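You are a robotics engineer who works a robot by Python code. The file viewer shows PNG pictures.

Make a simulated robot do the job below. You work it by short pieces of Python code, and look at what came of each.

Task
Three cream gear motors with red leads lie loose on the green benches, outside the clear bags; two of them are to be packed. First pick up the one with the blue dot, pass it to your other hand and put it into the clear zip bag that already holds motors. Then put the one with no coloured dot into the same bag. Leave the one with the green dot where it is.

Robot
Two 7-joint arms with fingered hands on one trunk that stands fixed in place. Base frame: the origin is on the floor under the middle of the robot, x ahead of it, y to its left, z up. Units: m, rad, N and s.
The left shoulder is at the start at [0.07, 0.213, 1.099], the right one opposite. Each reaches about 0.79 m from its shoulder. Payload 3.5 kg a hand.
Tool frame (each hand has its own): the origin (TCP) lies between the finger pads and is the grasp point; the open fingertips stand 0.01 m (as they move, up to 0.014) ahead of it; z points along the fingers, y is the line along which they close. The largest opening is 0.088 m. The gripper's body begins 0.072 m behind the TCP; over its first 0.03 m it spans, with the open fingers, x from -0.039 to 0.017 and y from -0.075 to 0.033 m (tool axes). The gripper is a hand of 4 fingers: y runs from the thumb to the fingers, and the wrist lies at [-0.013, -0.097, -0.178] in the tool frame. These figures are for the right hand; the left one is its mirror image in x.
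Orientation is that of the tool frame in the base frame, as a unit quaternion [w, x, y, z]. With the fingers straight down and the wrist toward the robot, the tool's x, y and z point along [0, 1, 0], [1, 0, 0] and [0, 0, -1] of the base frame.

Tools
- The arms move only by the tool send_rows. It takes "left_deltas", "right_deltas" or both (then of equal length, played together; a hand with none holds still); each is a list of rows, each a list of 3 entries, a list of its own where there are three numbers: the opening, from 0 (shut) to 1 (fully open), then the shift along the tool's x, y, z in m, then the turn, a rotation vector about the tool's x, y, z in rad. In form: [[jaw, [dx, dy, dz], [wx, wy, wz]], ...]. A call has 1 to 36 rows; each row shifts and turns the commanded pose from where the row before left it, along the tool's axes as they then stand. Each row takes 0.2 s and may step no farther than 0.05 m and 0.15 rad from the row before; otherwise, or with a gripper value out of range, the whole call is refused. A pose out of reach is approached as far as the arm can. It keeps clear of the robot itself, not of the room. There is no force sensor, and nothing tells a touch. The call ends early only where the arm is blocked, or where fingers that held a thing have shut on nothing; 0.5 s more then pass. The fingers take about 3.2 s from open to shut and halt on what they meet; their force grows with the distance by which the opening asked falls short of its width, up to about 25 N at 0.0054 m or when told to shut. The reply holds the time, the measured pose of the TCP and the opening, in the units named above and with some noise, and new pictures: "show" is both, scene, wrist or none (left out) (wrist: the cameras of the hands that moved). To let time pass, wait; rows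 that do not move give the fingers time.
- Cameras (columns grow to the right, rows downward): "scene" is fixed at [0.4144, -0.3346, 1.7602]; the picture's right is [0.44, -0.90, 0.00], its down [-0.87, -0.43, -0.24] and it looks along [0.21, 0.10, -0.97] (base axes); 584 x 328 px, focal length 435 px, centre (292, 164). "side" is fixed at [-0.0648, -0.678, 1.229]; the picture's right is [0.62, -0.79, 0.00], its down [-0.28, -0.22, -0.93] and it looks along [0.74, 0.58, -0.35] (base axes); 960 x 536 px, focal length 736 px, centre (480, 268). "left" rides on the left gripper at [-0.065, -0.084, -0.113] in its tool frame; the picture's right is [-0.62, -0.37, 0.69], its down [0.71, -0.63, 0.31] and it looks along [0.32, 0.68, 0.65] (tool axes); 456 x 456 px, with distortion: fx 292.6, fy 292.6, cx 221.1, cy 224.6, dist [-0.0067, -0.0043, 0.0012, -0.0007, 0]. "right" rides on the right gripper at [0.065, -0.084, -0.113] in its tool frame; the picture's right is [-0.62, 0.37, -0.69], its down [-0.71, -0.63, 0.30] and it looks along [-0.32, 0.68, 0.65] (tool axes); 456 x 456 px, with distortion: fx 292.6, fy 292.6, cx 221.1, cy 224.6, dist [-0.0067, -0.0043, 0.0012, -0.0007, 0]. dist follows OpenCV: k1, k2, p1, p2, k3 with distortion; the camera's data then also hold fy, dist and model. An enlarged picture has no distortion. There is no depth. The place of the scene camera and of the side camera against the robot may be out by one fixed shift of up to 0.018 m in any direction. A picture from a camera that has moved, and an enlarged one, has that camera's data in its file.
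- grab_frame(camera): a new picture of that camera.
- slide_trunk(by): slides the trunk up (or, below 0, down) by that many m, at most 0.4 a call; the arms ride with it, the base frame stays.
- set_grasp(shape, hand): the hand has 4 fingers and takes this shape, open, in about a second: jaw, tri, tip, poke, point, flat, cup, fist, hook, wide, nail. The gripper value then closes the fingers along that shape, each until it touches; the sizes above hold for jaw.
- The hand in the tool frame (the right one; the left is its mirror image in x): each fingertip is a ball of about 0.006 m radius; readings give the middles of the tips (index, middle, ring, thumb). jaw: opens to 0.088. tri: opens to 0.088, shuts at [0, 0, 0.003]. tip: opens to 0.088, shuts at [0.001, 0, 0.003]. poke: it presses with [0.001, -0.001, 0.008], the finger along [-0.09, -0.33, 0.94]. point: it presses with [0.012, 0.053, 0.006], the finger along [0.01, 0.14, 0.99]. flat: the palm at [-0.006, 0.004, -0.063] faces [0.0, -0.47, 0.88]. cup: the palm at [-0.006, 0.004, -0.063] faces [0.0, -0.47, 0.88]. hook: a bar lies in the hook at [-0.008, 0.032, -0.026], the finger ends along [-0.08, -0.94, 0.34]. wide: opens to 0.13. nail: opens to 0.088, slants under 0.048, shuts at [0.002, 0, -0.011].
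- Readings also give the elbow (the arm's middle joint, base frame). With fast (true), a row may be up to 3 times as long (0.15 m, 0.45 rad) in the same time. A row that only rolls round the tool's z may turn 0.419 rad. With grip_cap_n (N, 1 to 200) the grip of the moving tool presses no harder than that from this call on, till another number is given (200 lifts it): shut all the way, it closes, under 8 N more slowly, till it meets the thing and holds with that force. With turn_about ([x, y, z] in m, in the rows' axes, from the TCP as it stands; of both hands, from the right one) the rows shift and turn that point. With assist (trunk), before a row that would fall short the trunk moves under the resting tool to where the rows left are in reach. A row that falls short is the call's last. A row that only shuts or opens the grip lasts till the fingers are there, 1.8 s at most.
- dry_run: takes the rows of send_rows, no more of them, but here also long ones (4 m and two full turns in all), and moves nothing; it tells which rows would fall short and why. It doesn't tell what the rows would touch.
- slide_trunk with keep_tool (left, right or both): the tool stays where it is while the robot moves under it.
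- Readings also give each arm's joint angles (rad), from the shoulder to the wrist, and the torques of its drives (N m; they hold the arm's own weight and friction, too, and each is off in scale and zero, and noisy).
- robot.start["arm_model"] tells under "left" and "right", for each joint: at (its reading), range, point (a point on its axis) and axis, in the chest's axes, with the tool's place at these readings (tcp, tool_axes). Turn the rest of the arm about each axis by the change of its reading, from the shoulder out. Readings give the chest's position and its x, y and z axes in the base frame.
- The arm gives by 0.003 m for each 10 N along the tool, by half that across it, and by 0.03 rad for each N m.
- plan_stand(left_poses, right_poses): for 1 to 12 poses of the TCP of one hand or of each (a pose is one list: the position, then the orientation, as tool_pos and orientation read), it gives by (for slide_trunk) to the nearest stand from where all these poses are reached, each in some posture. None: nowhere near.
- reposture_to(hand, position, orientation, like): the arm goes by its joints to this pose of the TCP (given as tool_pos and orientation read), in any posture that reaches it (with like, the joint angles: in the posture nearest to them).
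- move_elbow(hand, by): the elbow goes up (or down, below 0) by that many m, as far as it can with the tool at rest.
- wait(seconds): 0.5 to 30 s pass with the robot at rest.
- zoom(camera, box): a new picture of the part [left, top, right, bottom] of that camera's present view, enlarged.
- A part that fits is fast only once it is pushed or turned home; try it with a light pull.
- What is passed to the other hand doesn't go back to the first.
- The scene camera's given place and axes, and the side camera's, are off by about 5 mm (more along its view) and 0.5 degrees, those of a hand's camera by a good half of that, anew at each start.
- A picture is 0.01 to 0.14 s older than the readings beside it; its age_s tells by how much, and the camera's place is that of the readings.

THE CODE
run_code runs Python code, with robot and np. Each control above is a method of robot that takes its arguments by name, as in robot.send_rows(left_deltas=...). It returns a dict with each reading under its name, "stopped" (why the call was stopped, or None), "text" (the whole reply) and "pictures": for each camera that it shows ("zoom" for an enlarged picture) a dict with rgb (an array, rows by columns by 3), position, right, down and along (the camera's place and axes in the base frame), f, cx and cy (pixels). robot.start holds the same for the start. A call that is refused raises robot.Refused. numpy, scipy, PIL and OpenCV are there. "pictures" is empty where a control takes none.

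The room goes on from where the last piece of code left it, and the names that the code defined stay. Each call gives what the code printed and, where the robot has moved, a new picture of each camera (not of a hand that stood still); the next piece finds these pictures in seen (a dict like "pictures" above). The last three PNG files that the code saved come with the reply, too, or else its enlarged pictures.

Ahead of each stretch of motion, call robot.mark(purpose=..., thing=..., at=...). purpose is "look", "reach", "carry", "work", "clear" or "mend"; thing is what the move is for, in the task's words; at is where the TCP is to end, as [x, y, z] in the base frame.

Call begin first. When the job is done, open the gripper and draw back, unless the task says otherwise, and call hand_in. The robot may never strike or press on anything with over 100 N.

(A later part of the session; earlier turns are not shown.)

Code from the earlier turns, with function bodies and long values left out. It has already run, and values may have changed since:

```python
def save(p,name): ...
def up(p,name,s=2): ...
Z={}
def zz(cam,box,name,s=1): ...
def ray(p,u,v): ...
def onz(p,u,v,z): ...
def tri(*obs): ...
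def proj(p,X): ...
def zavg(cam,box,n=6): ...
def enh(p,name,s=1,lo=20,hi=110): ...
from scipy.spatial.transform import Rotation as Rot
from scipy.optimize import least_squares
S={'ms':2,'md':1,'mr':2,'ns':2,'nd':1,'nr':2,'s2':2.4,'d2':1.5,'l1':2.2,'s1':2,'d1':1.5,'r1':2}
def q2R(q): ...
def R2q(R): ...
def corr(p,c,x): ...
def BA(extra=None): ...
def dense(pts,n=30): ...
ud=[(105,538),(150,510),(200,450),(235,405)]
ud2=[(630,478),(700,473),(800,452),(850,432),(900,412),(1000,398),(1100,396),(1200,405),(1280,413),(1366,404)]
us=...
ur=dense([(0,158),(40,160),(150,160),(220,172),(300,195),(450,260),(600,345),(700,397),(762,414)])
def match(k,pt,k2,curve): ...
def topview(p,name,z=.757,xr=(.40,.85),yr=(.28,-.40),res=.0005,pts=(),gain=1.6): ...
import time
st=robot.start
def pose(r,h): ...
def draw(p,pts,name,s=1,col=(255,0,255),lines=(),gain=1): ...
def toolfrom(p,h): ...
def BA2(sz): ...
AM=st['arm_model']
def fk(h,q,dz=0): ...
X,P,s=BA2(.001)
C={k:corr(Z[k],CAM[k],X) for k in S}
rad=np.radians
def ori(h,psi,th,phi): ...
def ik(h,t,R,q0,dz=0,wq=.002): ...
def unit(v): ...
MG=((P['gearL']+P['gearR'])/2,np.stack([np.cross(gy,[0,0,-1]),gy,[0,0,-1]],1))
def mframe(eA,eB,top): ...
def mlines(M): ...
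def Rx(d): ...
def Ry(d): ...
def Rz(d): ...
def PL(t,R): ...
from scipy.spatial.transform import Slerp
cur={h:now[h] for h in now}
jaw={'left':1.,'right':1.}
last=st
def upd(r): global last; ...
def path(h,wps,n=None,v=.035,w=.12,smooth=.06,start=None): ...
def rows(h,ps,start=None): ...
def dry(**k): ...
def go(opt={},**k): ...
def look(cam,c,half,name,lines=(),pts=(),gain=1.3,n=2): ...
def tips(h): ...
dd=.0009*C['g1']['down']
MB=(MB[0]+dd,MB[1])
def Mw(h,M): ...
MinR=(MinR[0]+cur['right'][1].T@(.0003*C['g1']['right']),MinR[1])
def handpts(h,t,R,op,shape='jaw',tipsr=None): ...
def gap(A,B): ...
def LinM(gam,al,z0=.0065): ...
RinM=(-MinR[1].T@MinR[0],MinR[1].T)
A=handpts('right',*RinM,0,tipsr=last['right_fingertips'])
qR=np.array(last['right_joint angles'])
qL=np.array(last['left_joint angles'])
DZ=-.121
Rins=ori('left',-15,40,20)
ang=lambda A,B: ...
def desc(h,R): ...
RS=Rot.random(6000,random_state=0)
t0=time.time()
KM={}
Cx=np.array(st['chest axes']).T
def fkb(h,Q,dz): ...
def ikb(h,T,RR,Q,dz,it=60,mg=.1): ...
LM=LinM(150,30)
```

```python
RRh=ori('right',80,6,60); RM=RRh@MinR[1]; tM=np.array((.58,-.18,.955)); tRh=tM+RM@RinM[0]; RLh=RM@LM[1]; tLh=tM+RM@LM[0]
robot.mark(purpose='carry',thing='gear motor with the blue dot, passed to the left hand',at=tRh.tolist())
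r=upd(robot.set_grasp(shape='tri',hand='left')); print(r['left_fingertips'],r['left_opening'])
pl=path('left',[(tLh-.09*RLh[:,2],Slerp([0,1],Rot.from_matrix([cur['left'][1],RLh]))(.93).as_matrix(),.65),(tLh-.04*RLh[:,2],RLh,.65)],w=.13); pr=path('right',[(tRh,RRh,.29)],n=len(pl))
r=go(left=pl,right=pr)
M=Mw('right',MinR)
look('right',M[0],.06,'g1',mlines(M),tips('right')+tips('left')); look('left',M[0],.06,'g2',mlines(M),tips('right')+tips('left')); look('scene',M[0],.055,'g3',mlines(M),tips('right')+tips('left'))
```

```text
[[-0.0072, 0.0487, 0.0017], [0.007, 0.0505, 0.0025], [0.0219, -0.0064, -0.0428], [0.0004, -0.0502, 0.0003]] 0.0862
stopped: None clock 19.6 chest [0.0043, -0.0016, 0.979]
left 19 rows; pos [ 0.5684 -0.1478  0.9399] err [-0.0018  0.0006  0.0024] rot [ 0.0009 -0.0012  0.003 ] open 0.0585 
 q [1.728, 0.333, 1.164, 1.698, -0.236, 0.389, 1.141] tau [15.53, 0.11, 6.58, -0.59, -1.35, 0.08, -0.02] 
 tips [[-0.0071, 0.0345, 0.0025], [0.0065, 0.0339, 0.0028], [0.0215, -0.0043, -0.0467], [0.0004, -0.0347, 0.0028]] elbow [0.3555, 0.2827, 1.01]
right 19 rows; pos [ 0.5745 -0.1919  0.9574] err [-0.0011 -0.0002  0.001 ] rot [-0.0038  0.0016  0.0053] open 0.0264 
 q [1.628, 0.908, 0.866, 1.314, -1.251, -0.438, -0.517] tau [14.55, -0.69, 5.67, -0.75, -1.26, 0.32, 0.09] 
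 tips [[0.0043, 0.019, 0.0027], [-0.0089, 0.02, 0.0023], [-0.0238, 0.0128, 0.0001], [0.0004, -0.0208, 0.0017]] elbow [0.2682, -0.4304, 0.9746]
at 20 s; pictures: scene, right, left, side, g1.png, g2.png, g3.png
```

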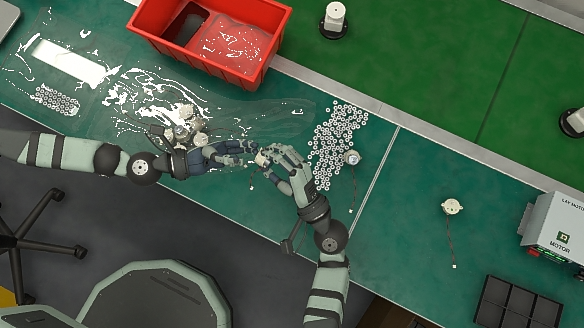

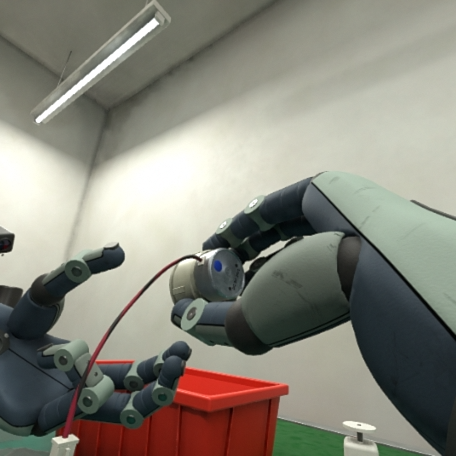

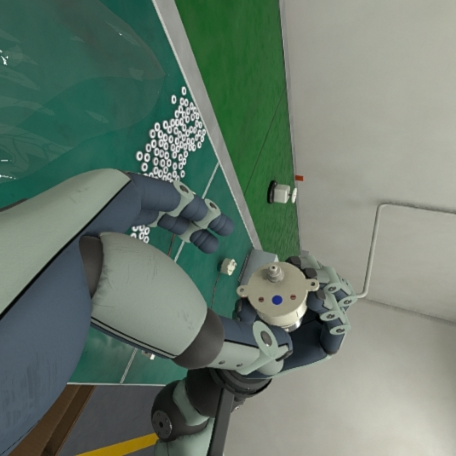

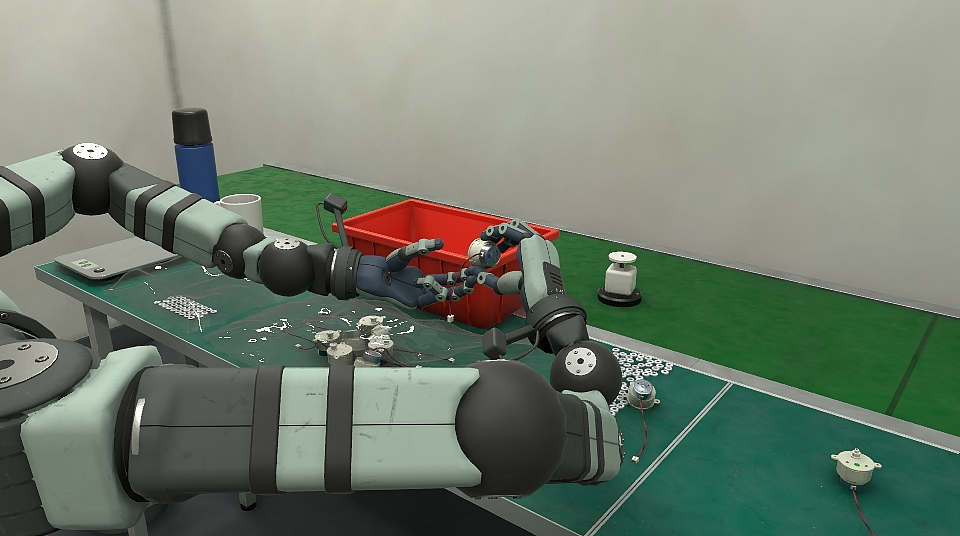

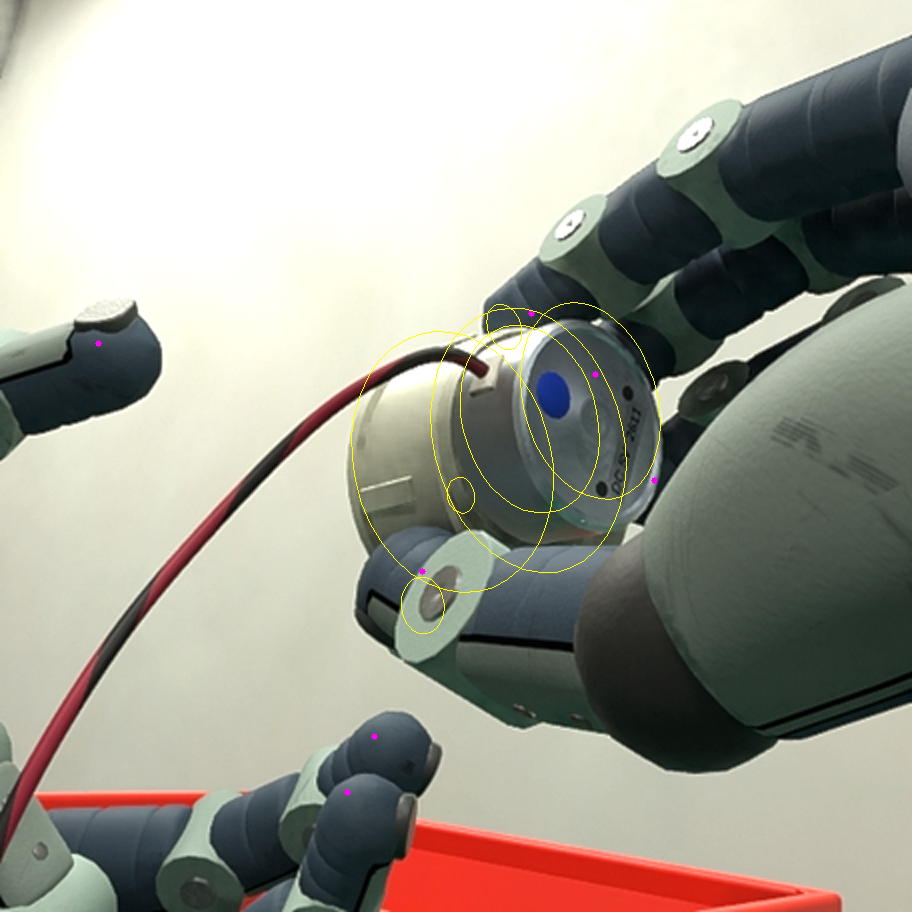

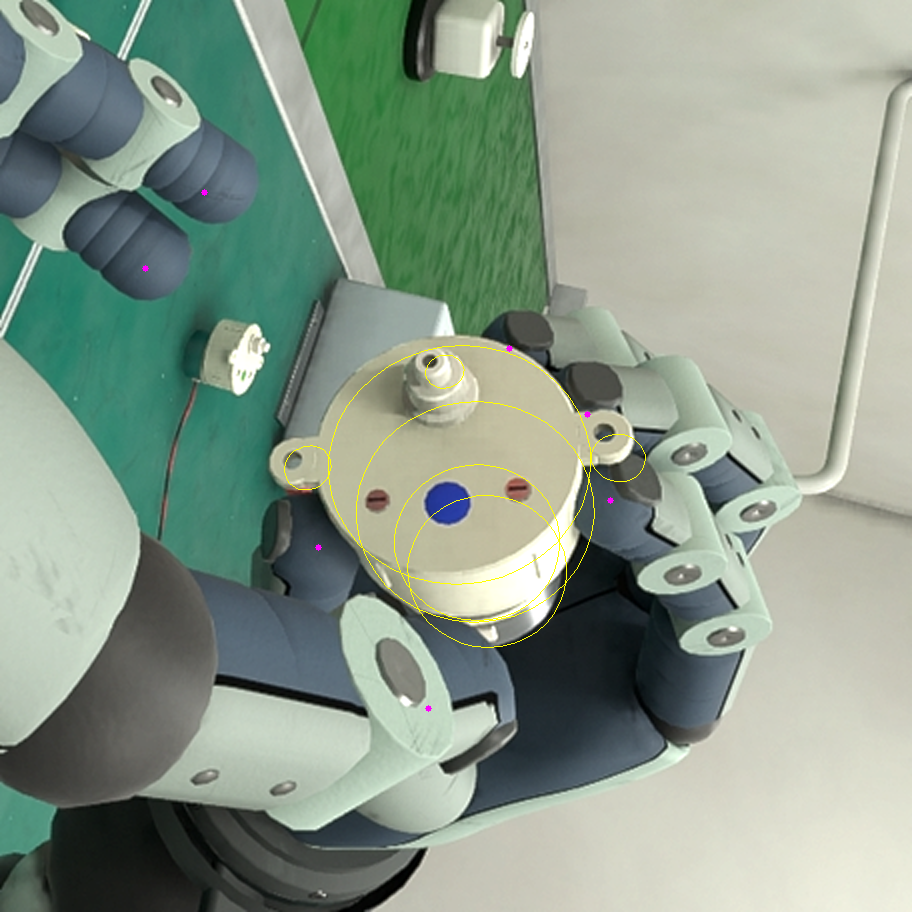

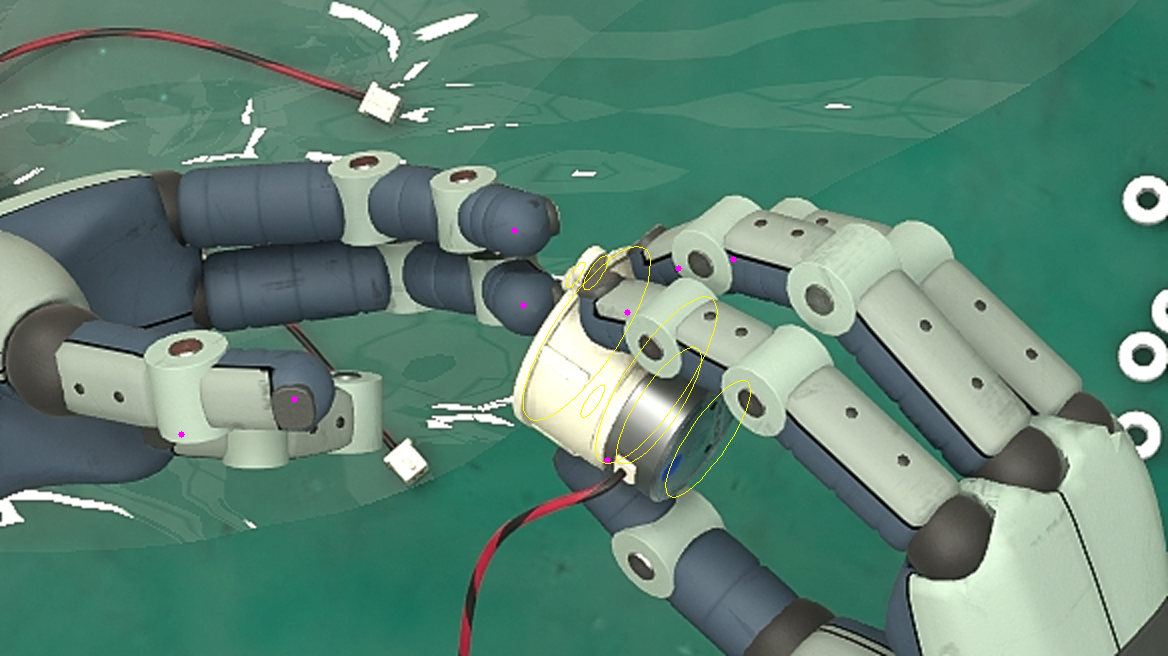

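```python
F={k:MB[1].T@(P[k]-(MB[0]-dd)) for k in ['bdot','bh1','bh2']}
F.update({k:MG[1].T@(P[k]-MG[0]) for k in ['gdot','gsL','gsR','gearL','gearR','gshaft']}); print(F)
def fitM(M0,obs):
    def f(x):
        R=M0[1]@Rot.from_rotvec(x[3:]).as_matrix(); r=[]
        for k,n,uv in obs: r+=list(proj(C[k],M0[0]+x[:3]+R@F[n])*S[k]-uv)
        return np.r_[r,x[:3]*300,x[3:]*5]
    s=least_squares(f,np.zeros(6),x_scale=.01); print('fit',s.x,s.fun[:-6].round(1)); return M0[0]+s.x[:3],M0[1]@Rot.from_rotvec(s.x[3:]).as_matrix()
M=fitM(M,[('g1','bdot',(553,395)),('g1','bh1',(627,393)),('g1','bh2',(601,488)),('g2','gdot',(447,502)),('g2','gsL',(377,500)),('g2','gsR',(517,489)),('g2','gearL',(294,461)),('g2','gearR',(606,433)),('g2','gshaft',(430,362)),('g3','bdot',(676,468))])
for q in tips('right'):
    q=M[1].T@(q-M[0]); print(q,np.degrees(np.arctan2(q[1],q[0])))
A=handpts('right',*cur['right'],0,tipsr=last['right_fingertips'])
def LinM(gam,al,z0=.007):
    y=np.array([np.cos(rad(gam)),np.sin(rad(gam)),0]); z=np.array([0,0,1.]); R=np.stack([np.cross(y,z),y,z],1)@Ry(-al)
    return np.array([0,0,z0])-R@np.array([0,0,.0025]),R
tt=lambda y:[[-.007,y,.003],[.007,y,.003],[.02,0,-.04],[0,-y-.001,.002]]
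for gam in [140,145,150,155,160]:
    t,R=LinM(gam,28); t=M[0]+M[1]@t; R=M[1]@R; print(gam,[round(gap(A,handpts('left',t,R,0,'tri',tt(y))),4) for y in [.02,.026,.034]],ang(R,cur['left'][1]),t-tLh)
draw(C['g1'],[],'g1',2,lines=mlines(M)); draw(C['g3'],[],'g3',2,lines=mlines(M))
```

```text
{'bdot': array([0.0103, 0.0002, 0.028 ]), 'bh1': array([-0.    , -0.0066,  0.0281]), 'bh2': array([-0.0001,  0.0063,  0.0281]), 'gdot': array([ 0.0079,  0.0001, -0.0001]), 'gsL': array([ 0.007 ,  0.0091, -0.0002]), 'gsR': array([ 0.0071, -0.0089, -0.0003]), 'gearL': array([0.    , 0.0205, 0.    ]), 'gearR': array([ 0.    , -0.0205, -0.    ]), 'gshaft': array([-0.0078,  0.0002, -0.0087])}
fit [ 0.001  -0.0001 -0.0019 -0.0489  0.0165 -0.0744] [-1.9 -2.   0.4 -0.  -3.5 -0.6  0.7 -0.3  0.8 -0.4  0.3  1.  -1.4 -2.1
 -2.9  1.   0.3 -0.2  7.5 -1.5]
[ 0.0049 -0.0205  0.0091] -76.62625390173919
[-0.0083 -0.0194  0.0094] -113.20106222750731
[-0.0219 -0.01    0.0119] -155.51685470738204
[0.0075 0.0193 0.0119] 68.717961180214
140 [np.float64(0.0007), np.float64(0.0035), np.float64(0.0093)] 15.074211941634292 [-0.001  -0.0015 -0.0011]
145 [np.float64(0.0024), np.float64(0.0053), np.float64(0.0108)] 10.430426842219534 [-0.001  -0.0015 -0.0012]
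150 [np.float64(0.0041), np.float64(0.0071), np.float64(0.0103)] 6.350471173241037 [-0.0009 -0.0015 -0.0013]
155 [np.float64(0.0028), np.float64(0.0056), np.float64(0.01)] 4.672896588673588 [-0.0008 -0.0015 -0.0013]
160 [np.float64(0.0013), np.float64(0.0037), np.float64(0.0093)] 7.3017980426886435 [-0.0008 -0.0016 -0.0014]
at 20 s; pictures: g1.png, g3.png
```

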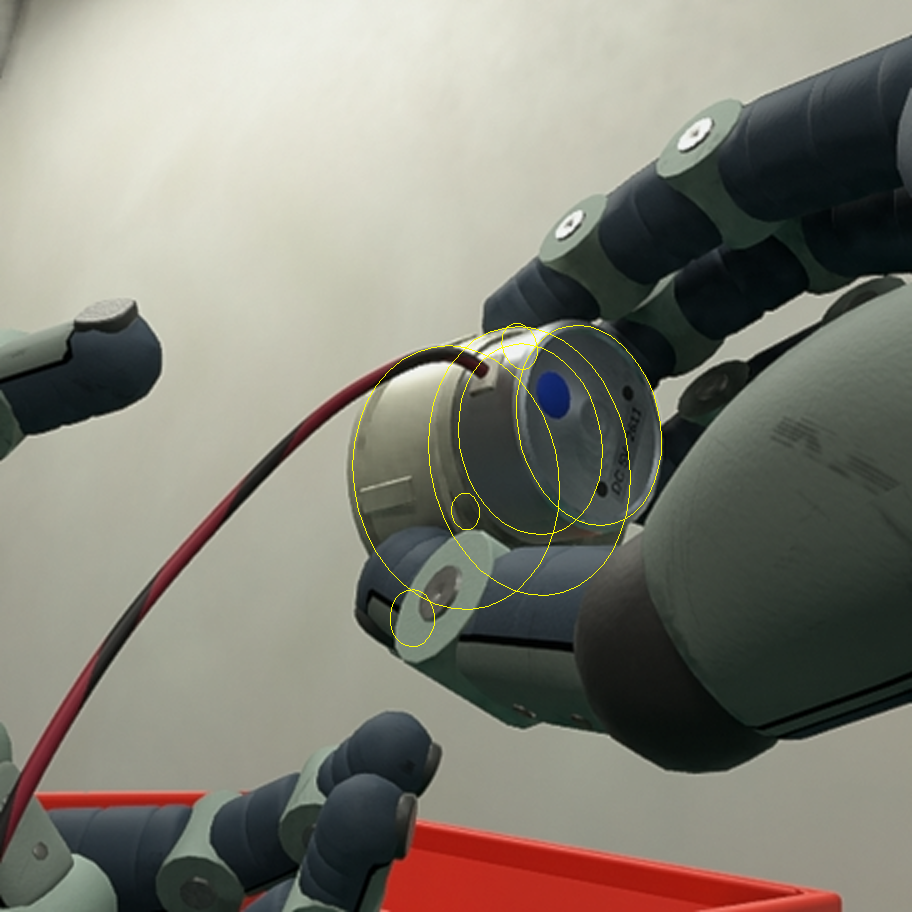

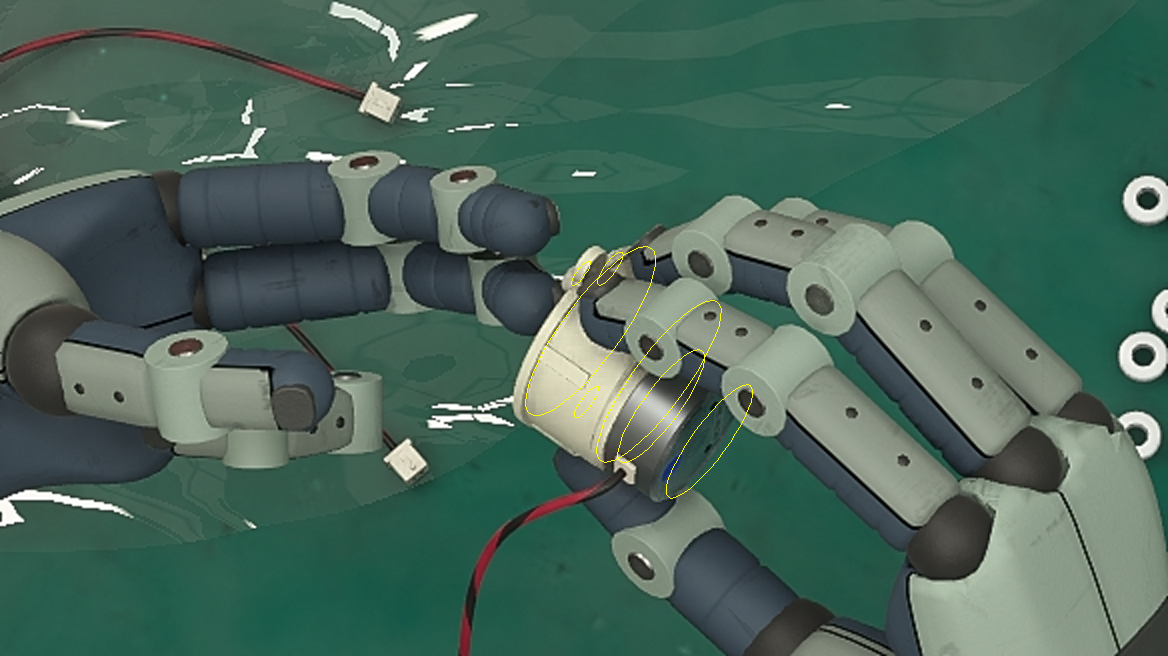

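```python
MinR=(cur['right'][1].T@(M[0]-cur['right'][0]),cur['right'][1].T@M[1])
LM=LinM(151,28,.006); tLh=M[0]+M[1]@LM[0]; RLh=M[1]@LM[1]
robot.mark(purpose='reach',thing='gear motor with the blue dot, in the right hand',at=tLh.tolist())
r=go(left=path('left',[(tLh,RLh,.52)],n=5))
look('right',M[0],.05,'g1',mlines(M),tips('left')); look('left',M[0],.05,'g2',mlines(M),tips('left')); look('scene',M[0],.05,'g3',mlines(M),tips('left'))
print([M[1].T@(q-M[0]) for q in tips('left')])
```

```text
stopped: None clock 21.4 chest [0.0044, -0.0018, 0.979]
left 5 rows; pos [ 0.58   -0.1837  0.9533] err [ 0.0017  0.0001 -0.0003] rot [ 0.002   0.0041 -0.0054] open 0.0458 
 q [1.789, 0.23, 1.208, 1.552, -0.077, 0.253, 1.267] tau [15.75, 0.28, 6.62, -1.11, -1.26, 0.31, -0.02] 
 tips [[-0.0072, 0.0288, 0.0034], [0.0078, 0.0284, 0.0032], [0.0204, -0.0067, -0.0456], [-0.0005, -0.0292, 0.002]] elbow [0.361, 0.2542, 1.0314]
[array([-0.0301,  0.0078,  0.003 ]), array([-0.0232,  0.0193,  0.0098]), array([ 0.0239,  0.0317, -0.0276]), array([ 0.0237, -0.0148,  0.0048])]
at 21 s; pictures: scene, left, side, g1.png, g2.png, g3.png
```

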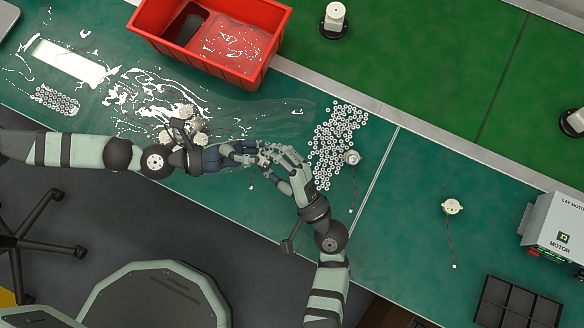

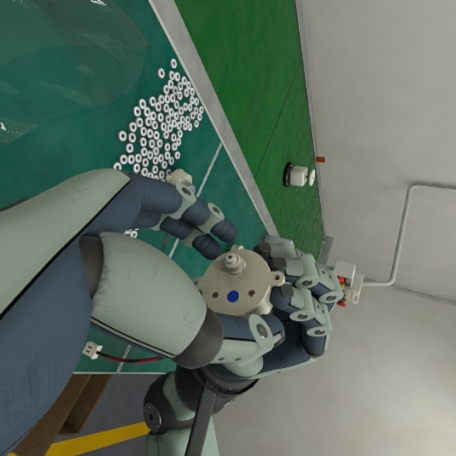

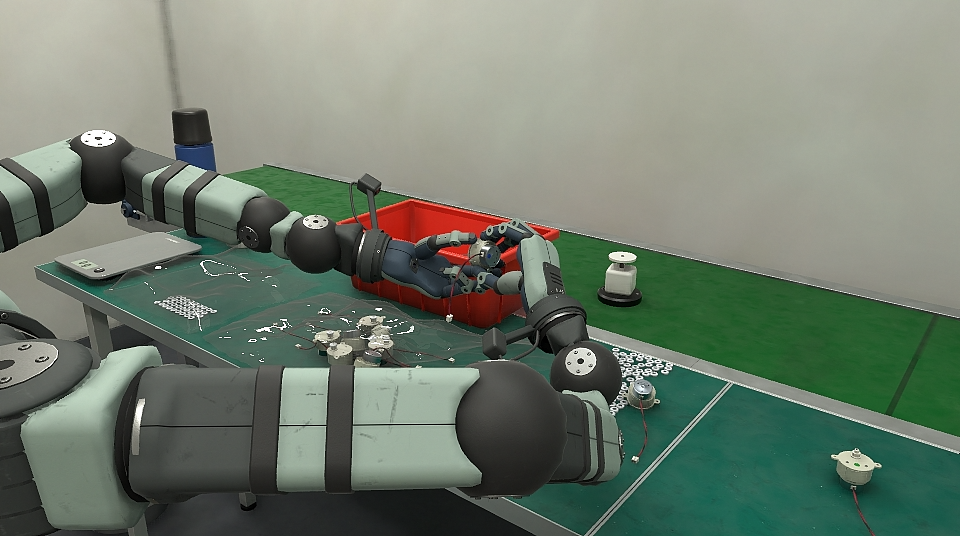

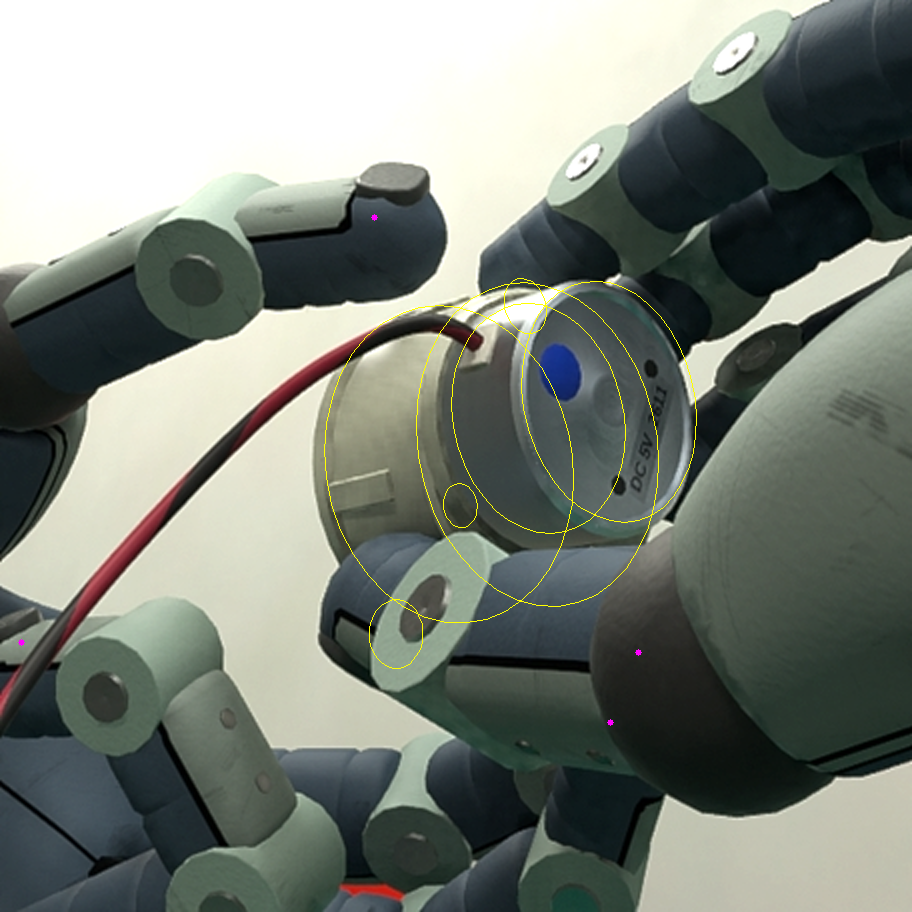

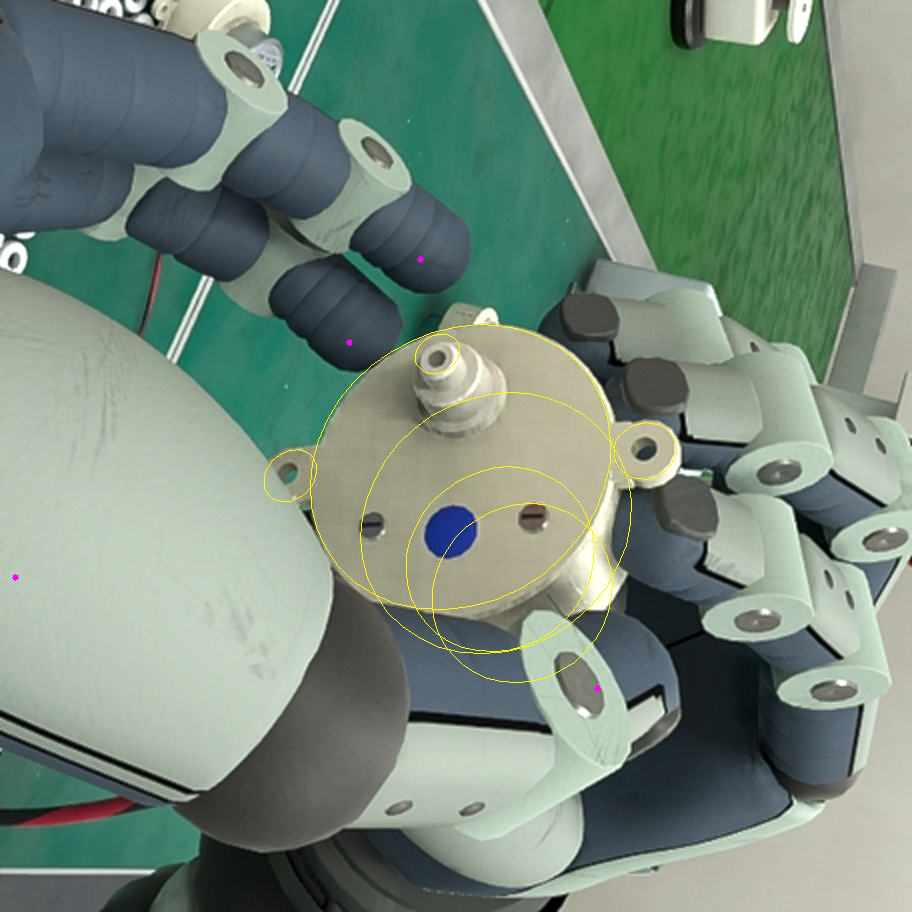

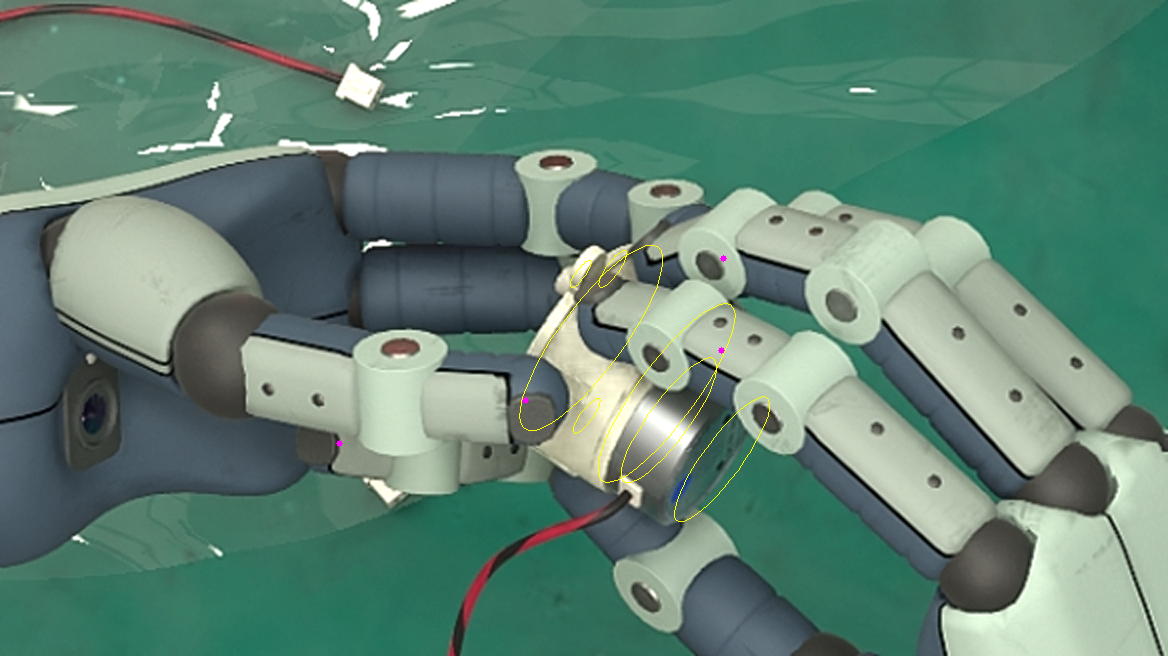

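```python
r=upd(robot.send_rows(left_deltas=[[.44,[0,-.0012,0],[0,0,0]],[.28,[0,0,0],[0,0,0]]],grip_cap_n=15)); jaw['left']=.28
print(r['stopped'],r['left_opening'],r['left_fingertips'],r['right_opening'],r['right_fingertips'])
print([M[1].T@(q-M[0]) for q in tips('left')])
look('right',M[0],.05,'g1',mlines(M),tips('left')); look('left',M[0],.05,'g2',mlines(M),tips('left'))
```

```text
None 0.0271 [[-0.0077, 0.0179, 0.0025], [0.0075, 0.0185, 0.003], [0.0215, -0.0063, -0.0508], [0.0002, -0.0207, 0.0012]] 0.0274 [[0.0044, 0.0184, 0.0034], [-0.0089, 0.02, 0.0023], [-0.0238, 0.0128, 0.0001], [-0.001, -0.0215, 0.0024]]
[array([-0.0189,  0.0038,  0.002 ]), array([-0.0129,  0.0156,  0.0096]), array([ 0.0269,  0.0364, -0.0315]), array([ 0.0186, -0.0083,  0.0045])]
at 23 s; pictures: scene, left, side, g1.png, g2.png
```

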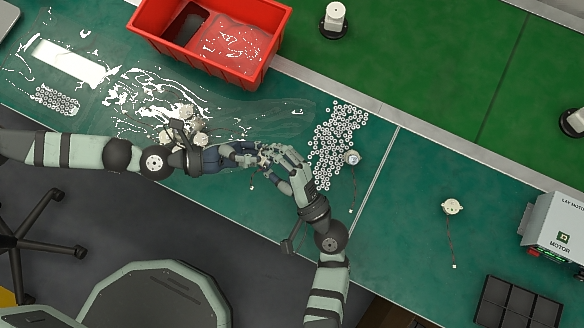

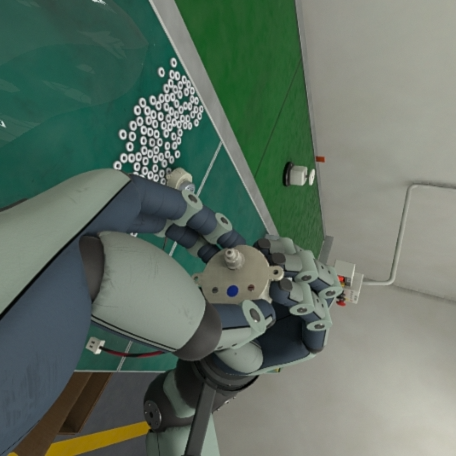

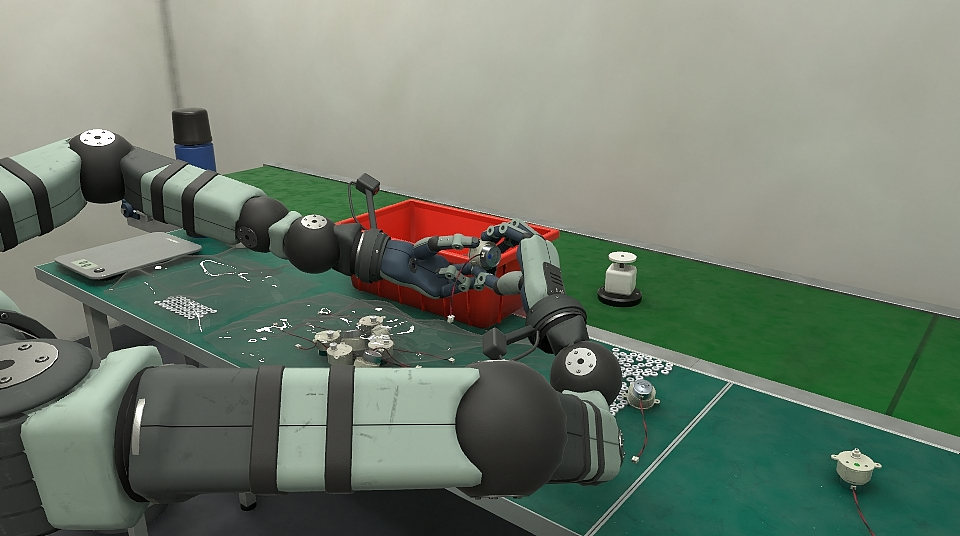

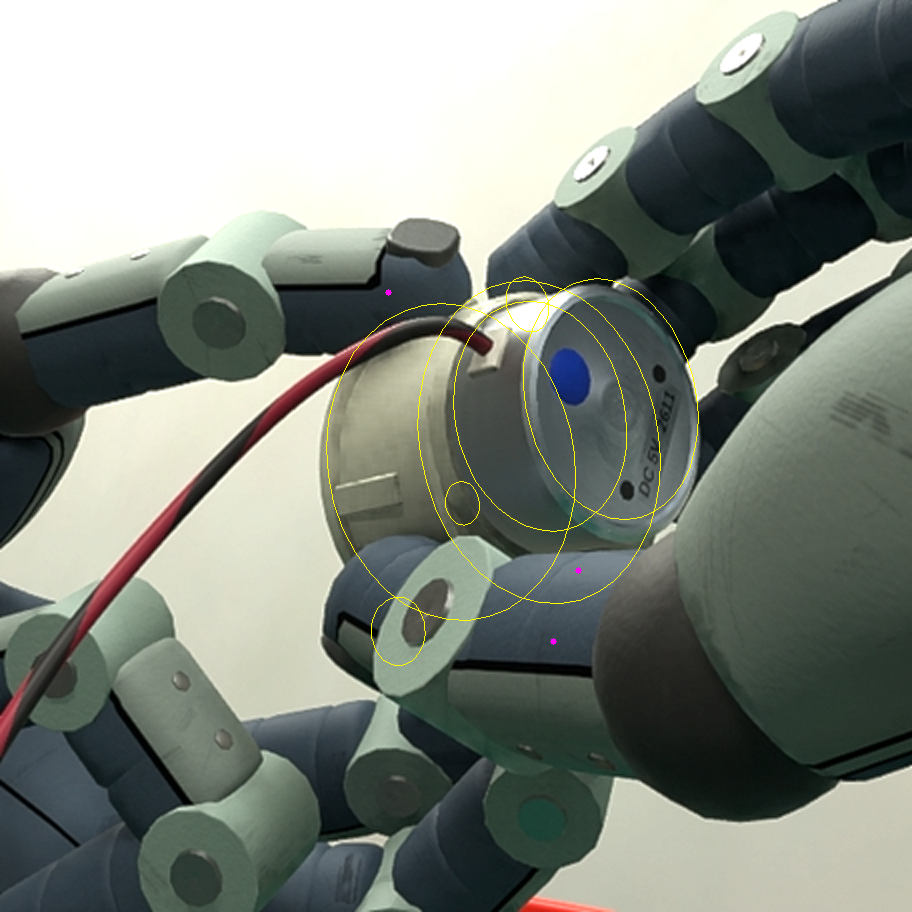

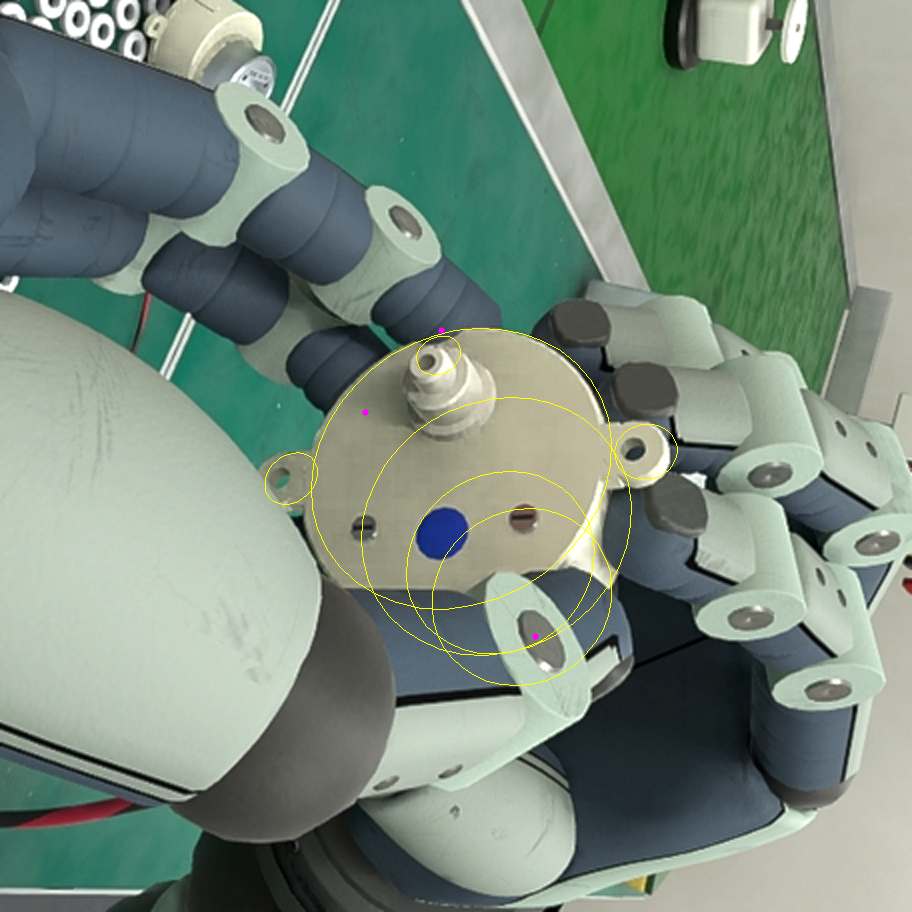

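```python
tb=cur['right'][0]-.06*RRh[:,2]
robot.mark(purpose='clear',thing='gear motor with the blue dot',at=tb.tolist())
r=upd(robot.send_rows(left_deltas=[[.22,[0,0,0],[0,0,0]]]*5,right_deltas=[[.52,[0,0,0],[0,0,0]]]+[[.6,[0,0,-d],[0,0,0]] for d in (.01,.02,.02,.01)])); jaw.update(left=.22,right=.6)
print(r['stopped'],r['left_opening'],r['left_fingertips'],r['right_opening'],cur)
look('right',M[0],.09,'g1',mlines(M),tips('left')); look('left',M[0],.05,'g2',mlines(M),tips('left')); look('side',M[0],.09,'g3',mlines(M),tips('left'))
```

```text
None 0.0267 [[-0.0077, 0.0179, 0.0025], [0.0078, 0.0194, 0.0033], [0.0214, -0.0034, -0.056], [0.0004, -0.0194, 0.002]] 0.0528 {'left': (array([ 0.5782, -0.1835,  0.9521]), array([[-0.761 ,  0.6234,  0.1796],
       [-0.363 , -0.1796, -0.9143],
       [-0.5377, -0.761 ,  0.363 ]])), 'right': (array([ 0.5645, -0.2488,  0.9624]), array([[-0.8446,  0.5095,  0.1646],
       [ 0.1966,  0.009 ,  0.9804],
       [ 0.4981,  0.8604, -0.1078]]))}
at 26 s; pictures: scene, right, side, g1.png, g2.png, g3.png
```

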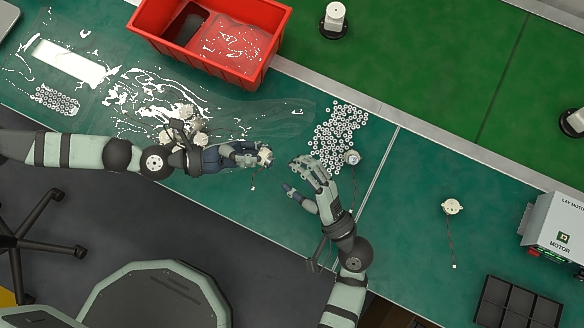

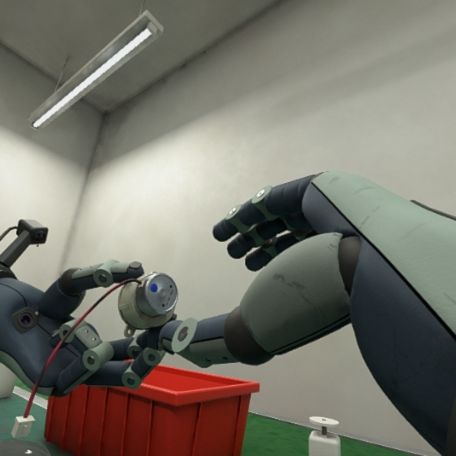

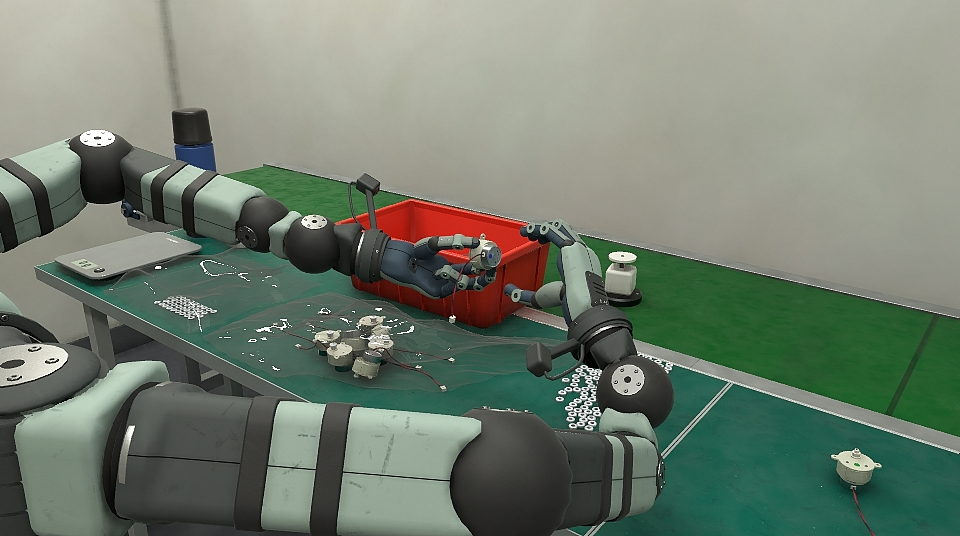

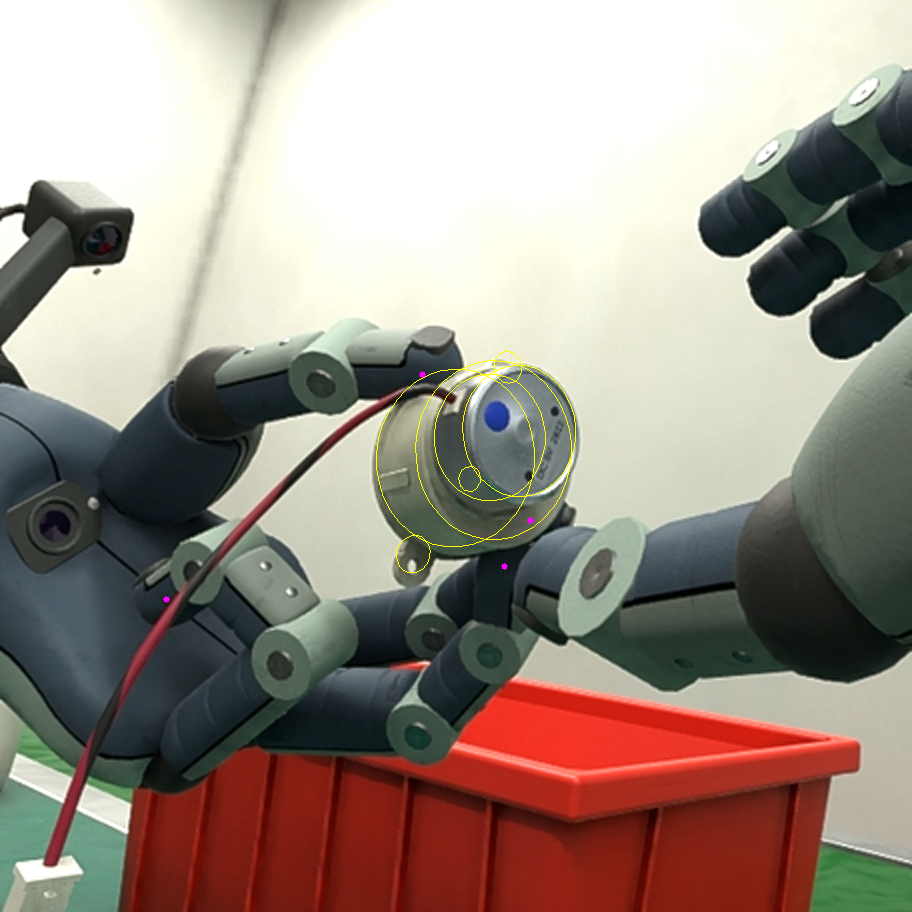

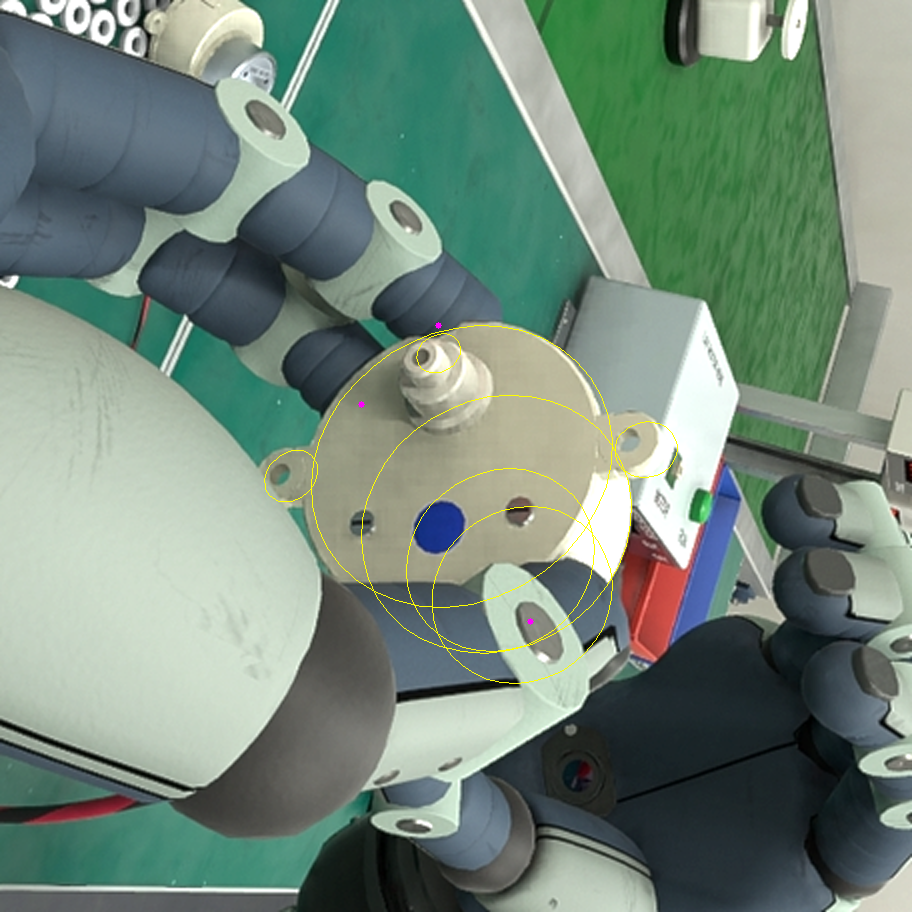

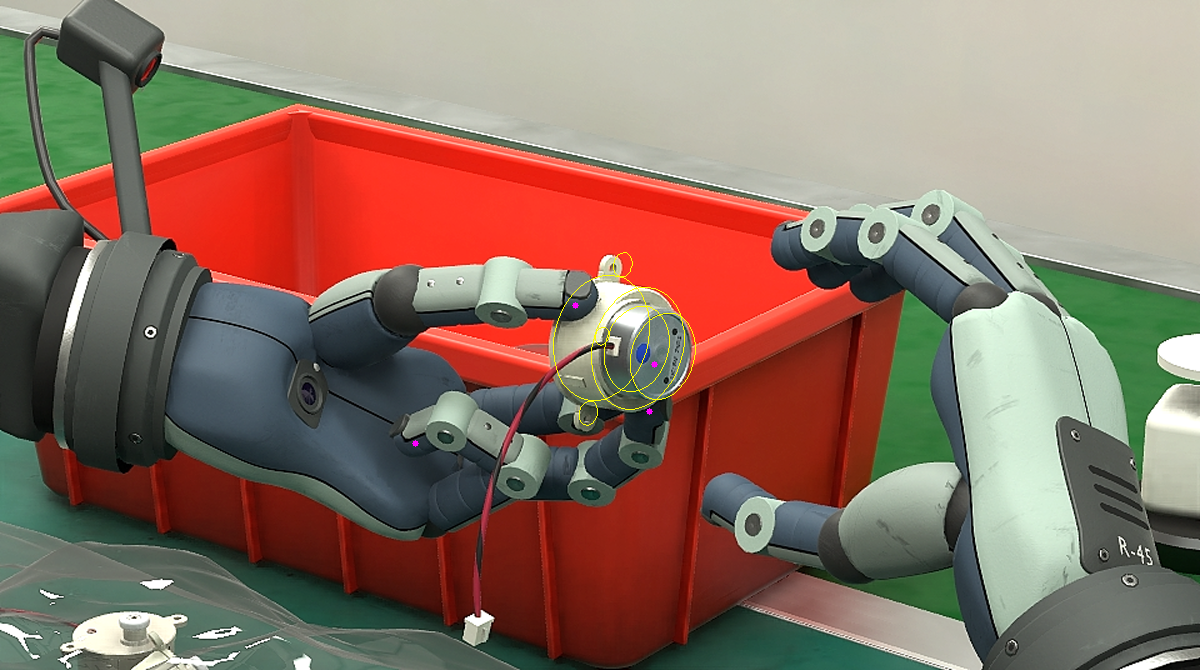

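```python
M=fitM(M,[('g1','bdot',(496,416)),('g1','bh1',(554,411)),('g1','bh2',(529,476)),('g2','gdot',(439,527)),('g2','gsL',(362,523)),('g2','gsR',(519,512)),('g2','gearL',(283,473)),('g2','gearR',(631,439)),('g2','gshaft',(423,356)),('g3','bdot',(643,354))])
MinL=(cur['left'][1].T@(M[0]-cur['left'][0]),cur['left'][1].T@M[1]); print(MinL)
print('conn',M[1].T@(tri((C['g1'],45/2,895/2),(C['g3'],478/1.25,630/1.25))[0]-M[0]))
sil=np.array([(0,260),(100,225),(290,178),(420,208),(520,213),(560,228),(650,290),(780,296),(850,333),(950,365),(1180,370),(1300,388),(1366,404)],float)
ys=np.arange(.06,-.15,-.02); print('     ',ys.round(2))
for x in np.arange(.72,.55,-.02):
    row=[]
    for y in ys:
        zs=np.arange(.75,.9,.001); uv=proj(C['d1'],np.c_[zs*0+x,zs*0+y,zs])*1.5; row.append(int((uv[:,1]>np.interp(uv[:,0],*sil.T)).sum()))
    print(round(x,2),row)
lip=[match('d1',pt,'s1',us)[0] for pt in ud+ud2[:5]]+[match('d1',pt,'r1',ur)[0] for pt in ud2[5:]]
lip[4:4]=[match('d3',pt,'s1',us)[0] for pt in [(215,320),(470,403),(590,445),(770,480),(960,537)]]
print(np.array(lip))
C['l2']=corr(Z['l2'],'left',X); a=Z['l2']['avg'][...,0]; q=dict(C['l2']); q['rgb']=np.repeat(np.clip((a-15)/90*255,0,255)[...,None],3,2); draw(q,lip,'l2',2.5)
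```

```text
fit [-0.0005  0.0001 -0.0011  0.044  -0.0384  0.0115] [ 0.2 -1.6 -0.3 -0.3 -2.  -1.5  1.1 -1.9  1.2 -1.   0.9 -0.6 -3.2 -0.6
 -1.1  2.3 -0.8  0.9  4.4  0.5]
(array([-0.0026, -0.0005, -0.0026]), array([[ 0.459 ,  0.7869,  0.4126],
       [-0.8669,  0.4982,  0.0142],
       [-0.1944, -0.3642,  0.9108]]))
conn [0.0294 0.08   0.0048]
      [ 0.06  0.04  0.02 -0.   -0.02 -0.04 -0.06 -0.08 -0.1  -0.12 -0.14]
0.72 [2, 7, 12, 17, 14, 12, 12, 13, 19, 24, 30]
0.7 [18, 15, 19, 24, 29, 26, 24, 25, 26, 32, 38]
0.68 [36, 30, 27, 32, 37, 40, 37, 36, 37, 40, 46]
0.66 [51, 48, 42, 40, 45, 50, 52, 49, 49, 49, 53]
0.64 [60, 63, 60, 54, 53, 58, 63, 64, 61, 61, 61]
0.62 [68, 72, 75, 72, 67, 66, 71, 75, 75, 73, 73]
0.6 [76, 80, 84, 87, 84, 79, 78, 83, 88, 87, 85]
0.58 [86, 88, 92, 96, 99, 96, 91, 91, 96, 101, 99]
0.56 [97, 99, 101, 104, 109, 111, 109, 103, 104, 109, 114]
[[ 0.4699  0.0677  0.7517]
 [ 0.4822  0.06    0.7591]
 [ 0.4919  0.0446  0.7816]
 [ 0.4972  0.0324  0.7991]
 [ 0.4987  0.0283  0.8057]
 [ 0.5146  0.0052  0.7965]
 [ 0.5216 -0.0054  0.792 ]
 [ 0.5313 -0.0239  0.7896]
 [ 0.5427 -0.0414  0.7836]
 [ 0.5712 -0.0665  0.7753]
 [ 0.5869 -0.0816  0.7756]
 [ 0.6141 -0.1002  0.7779]
 [ 0.6299 -0.1079  0.7811]
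 [ 0.6496 -0.1129  0.7821]
 [ 0.6848 -0.1268  0.7777]
 [ 0.7135 -0.1478  0.7739]
 [ 0.7431 -0.1682  0.7651]
 [ 0.7704 -0.1834  0.7562]
 [ 0.7979 -0.2012  0.7543]]
at 26 s; pictures: l2.png
```

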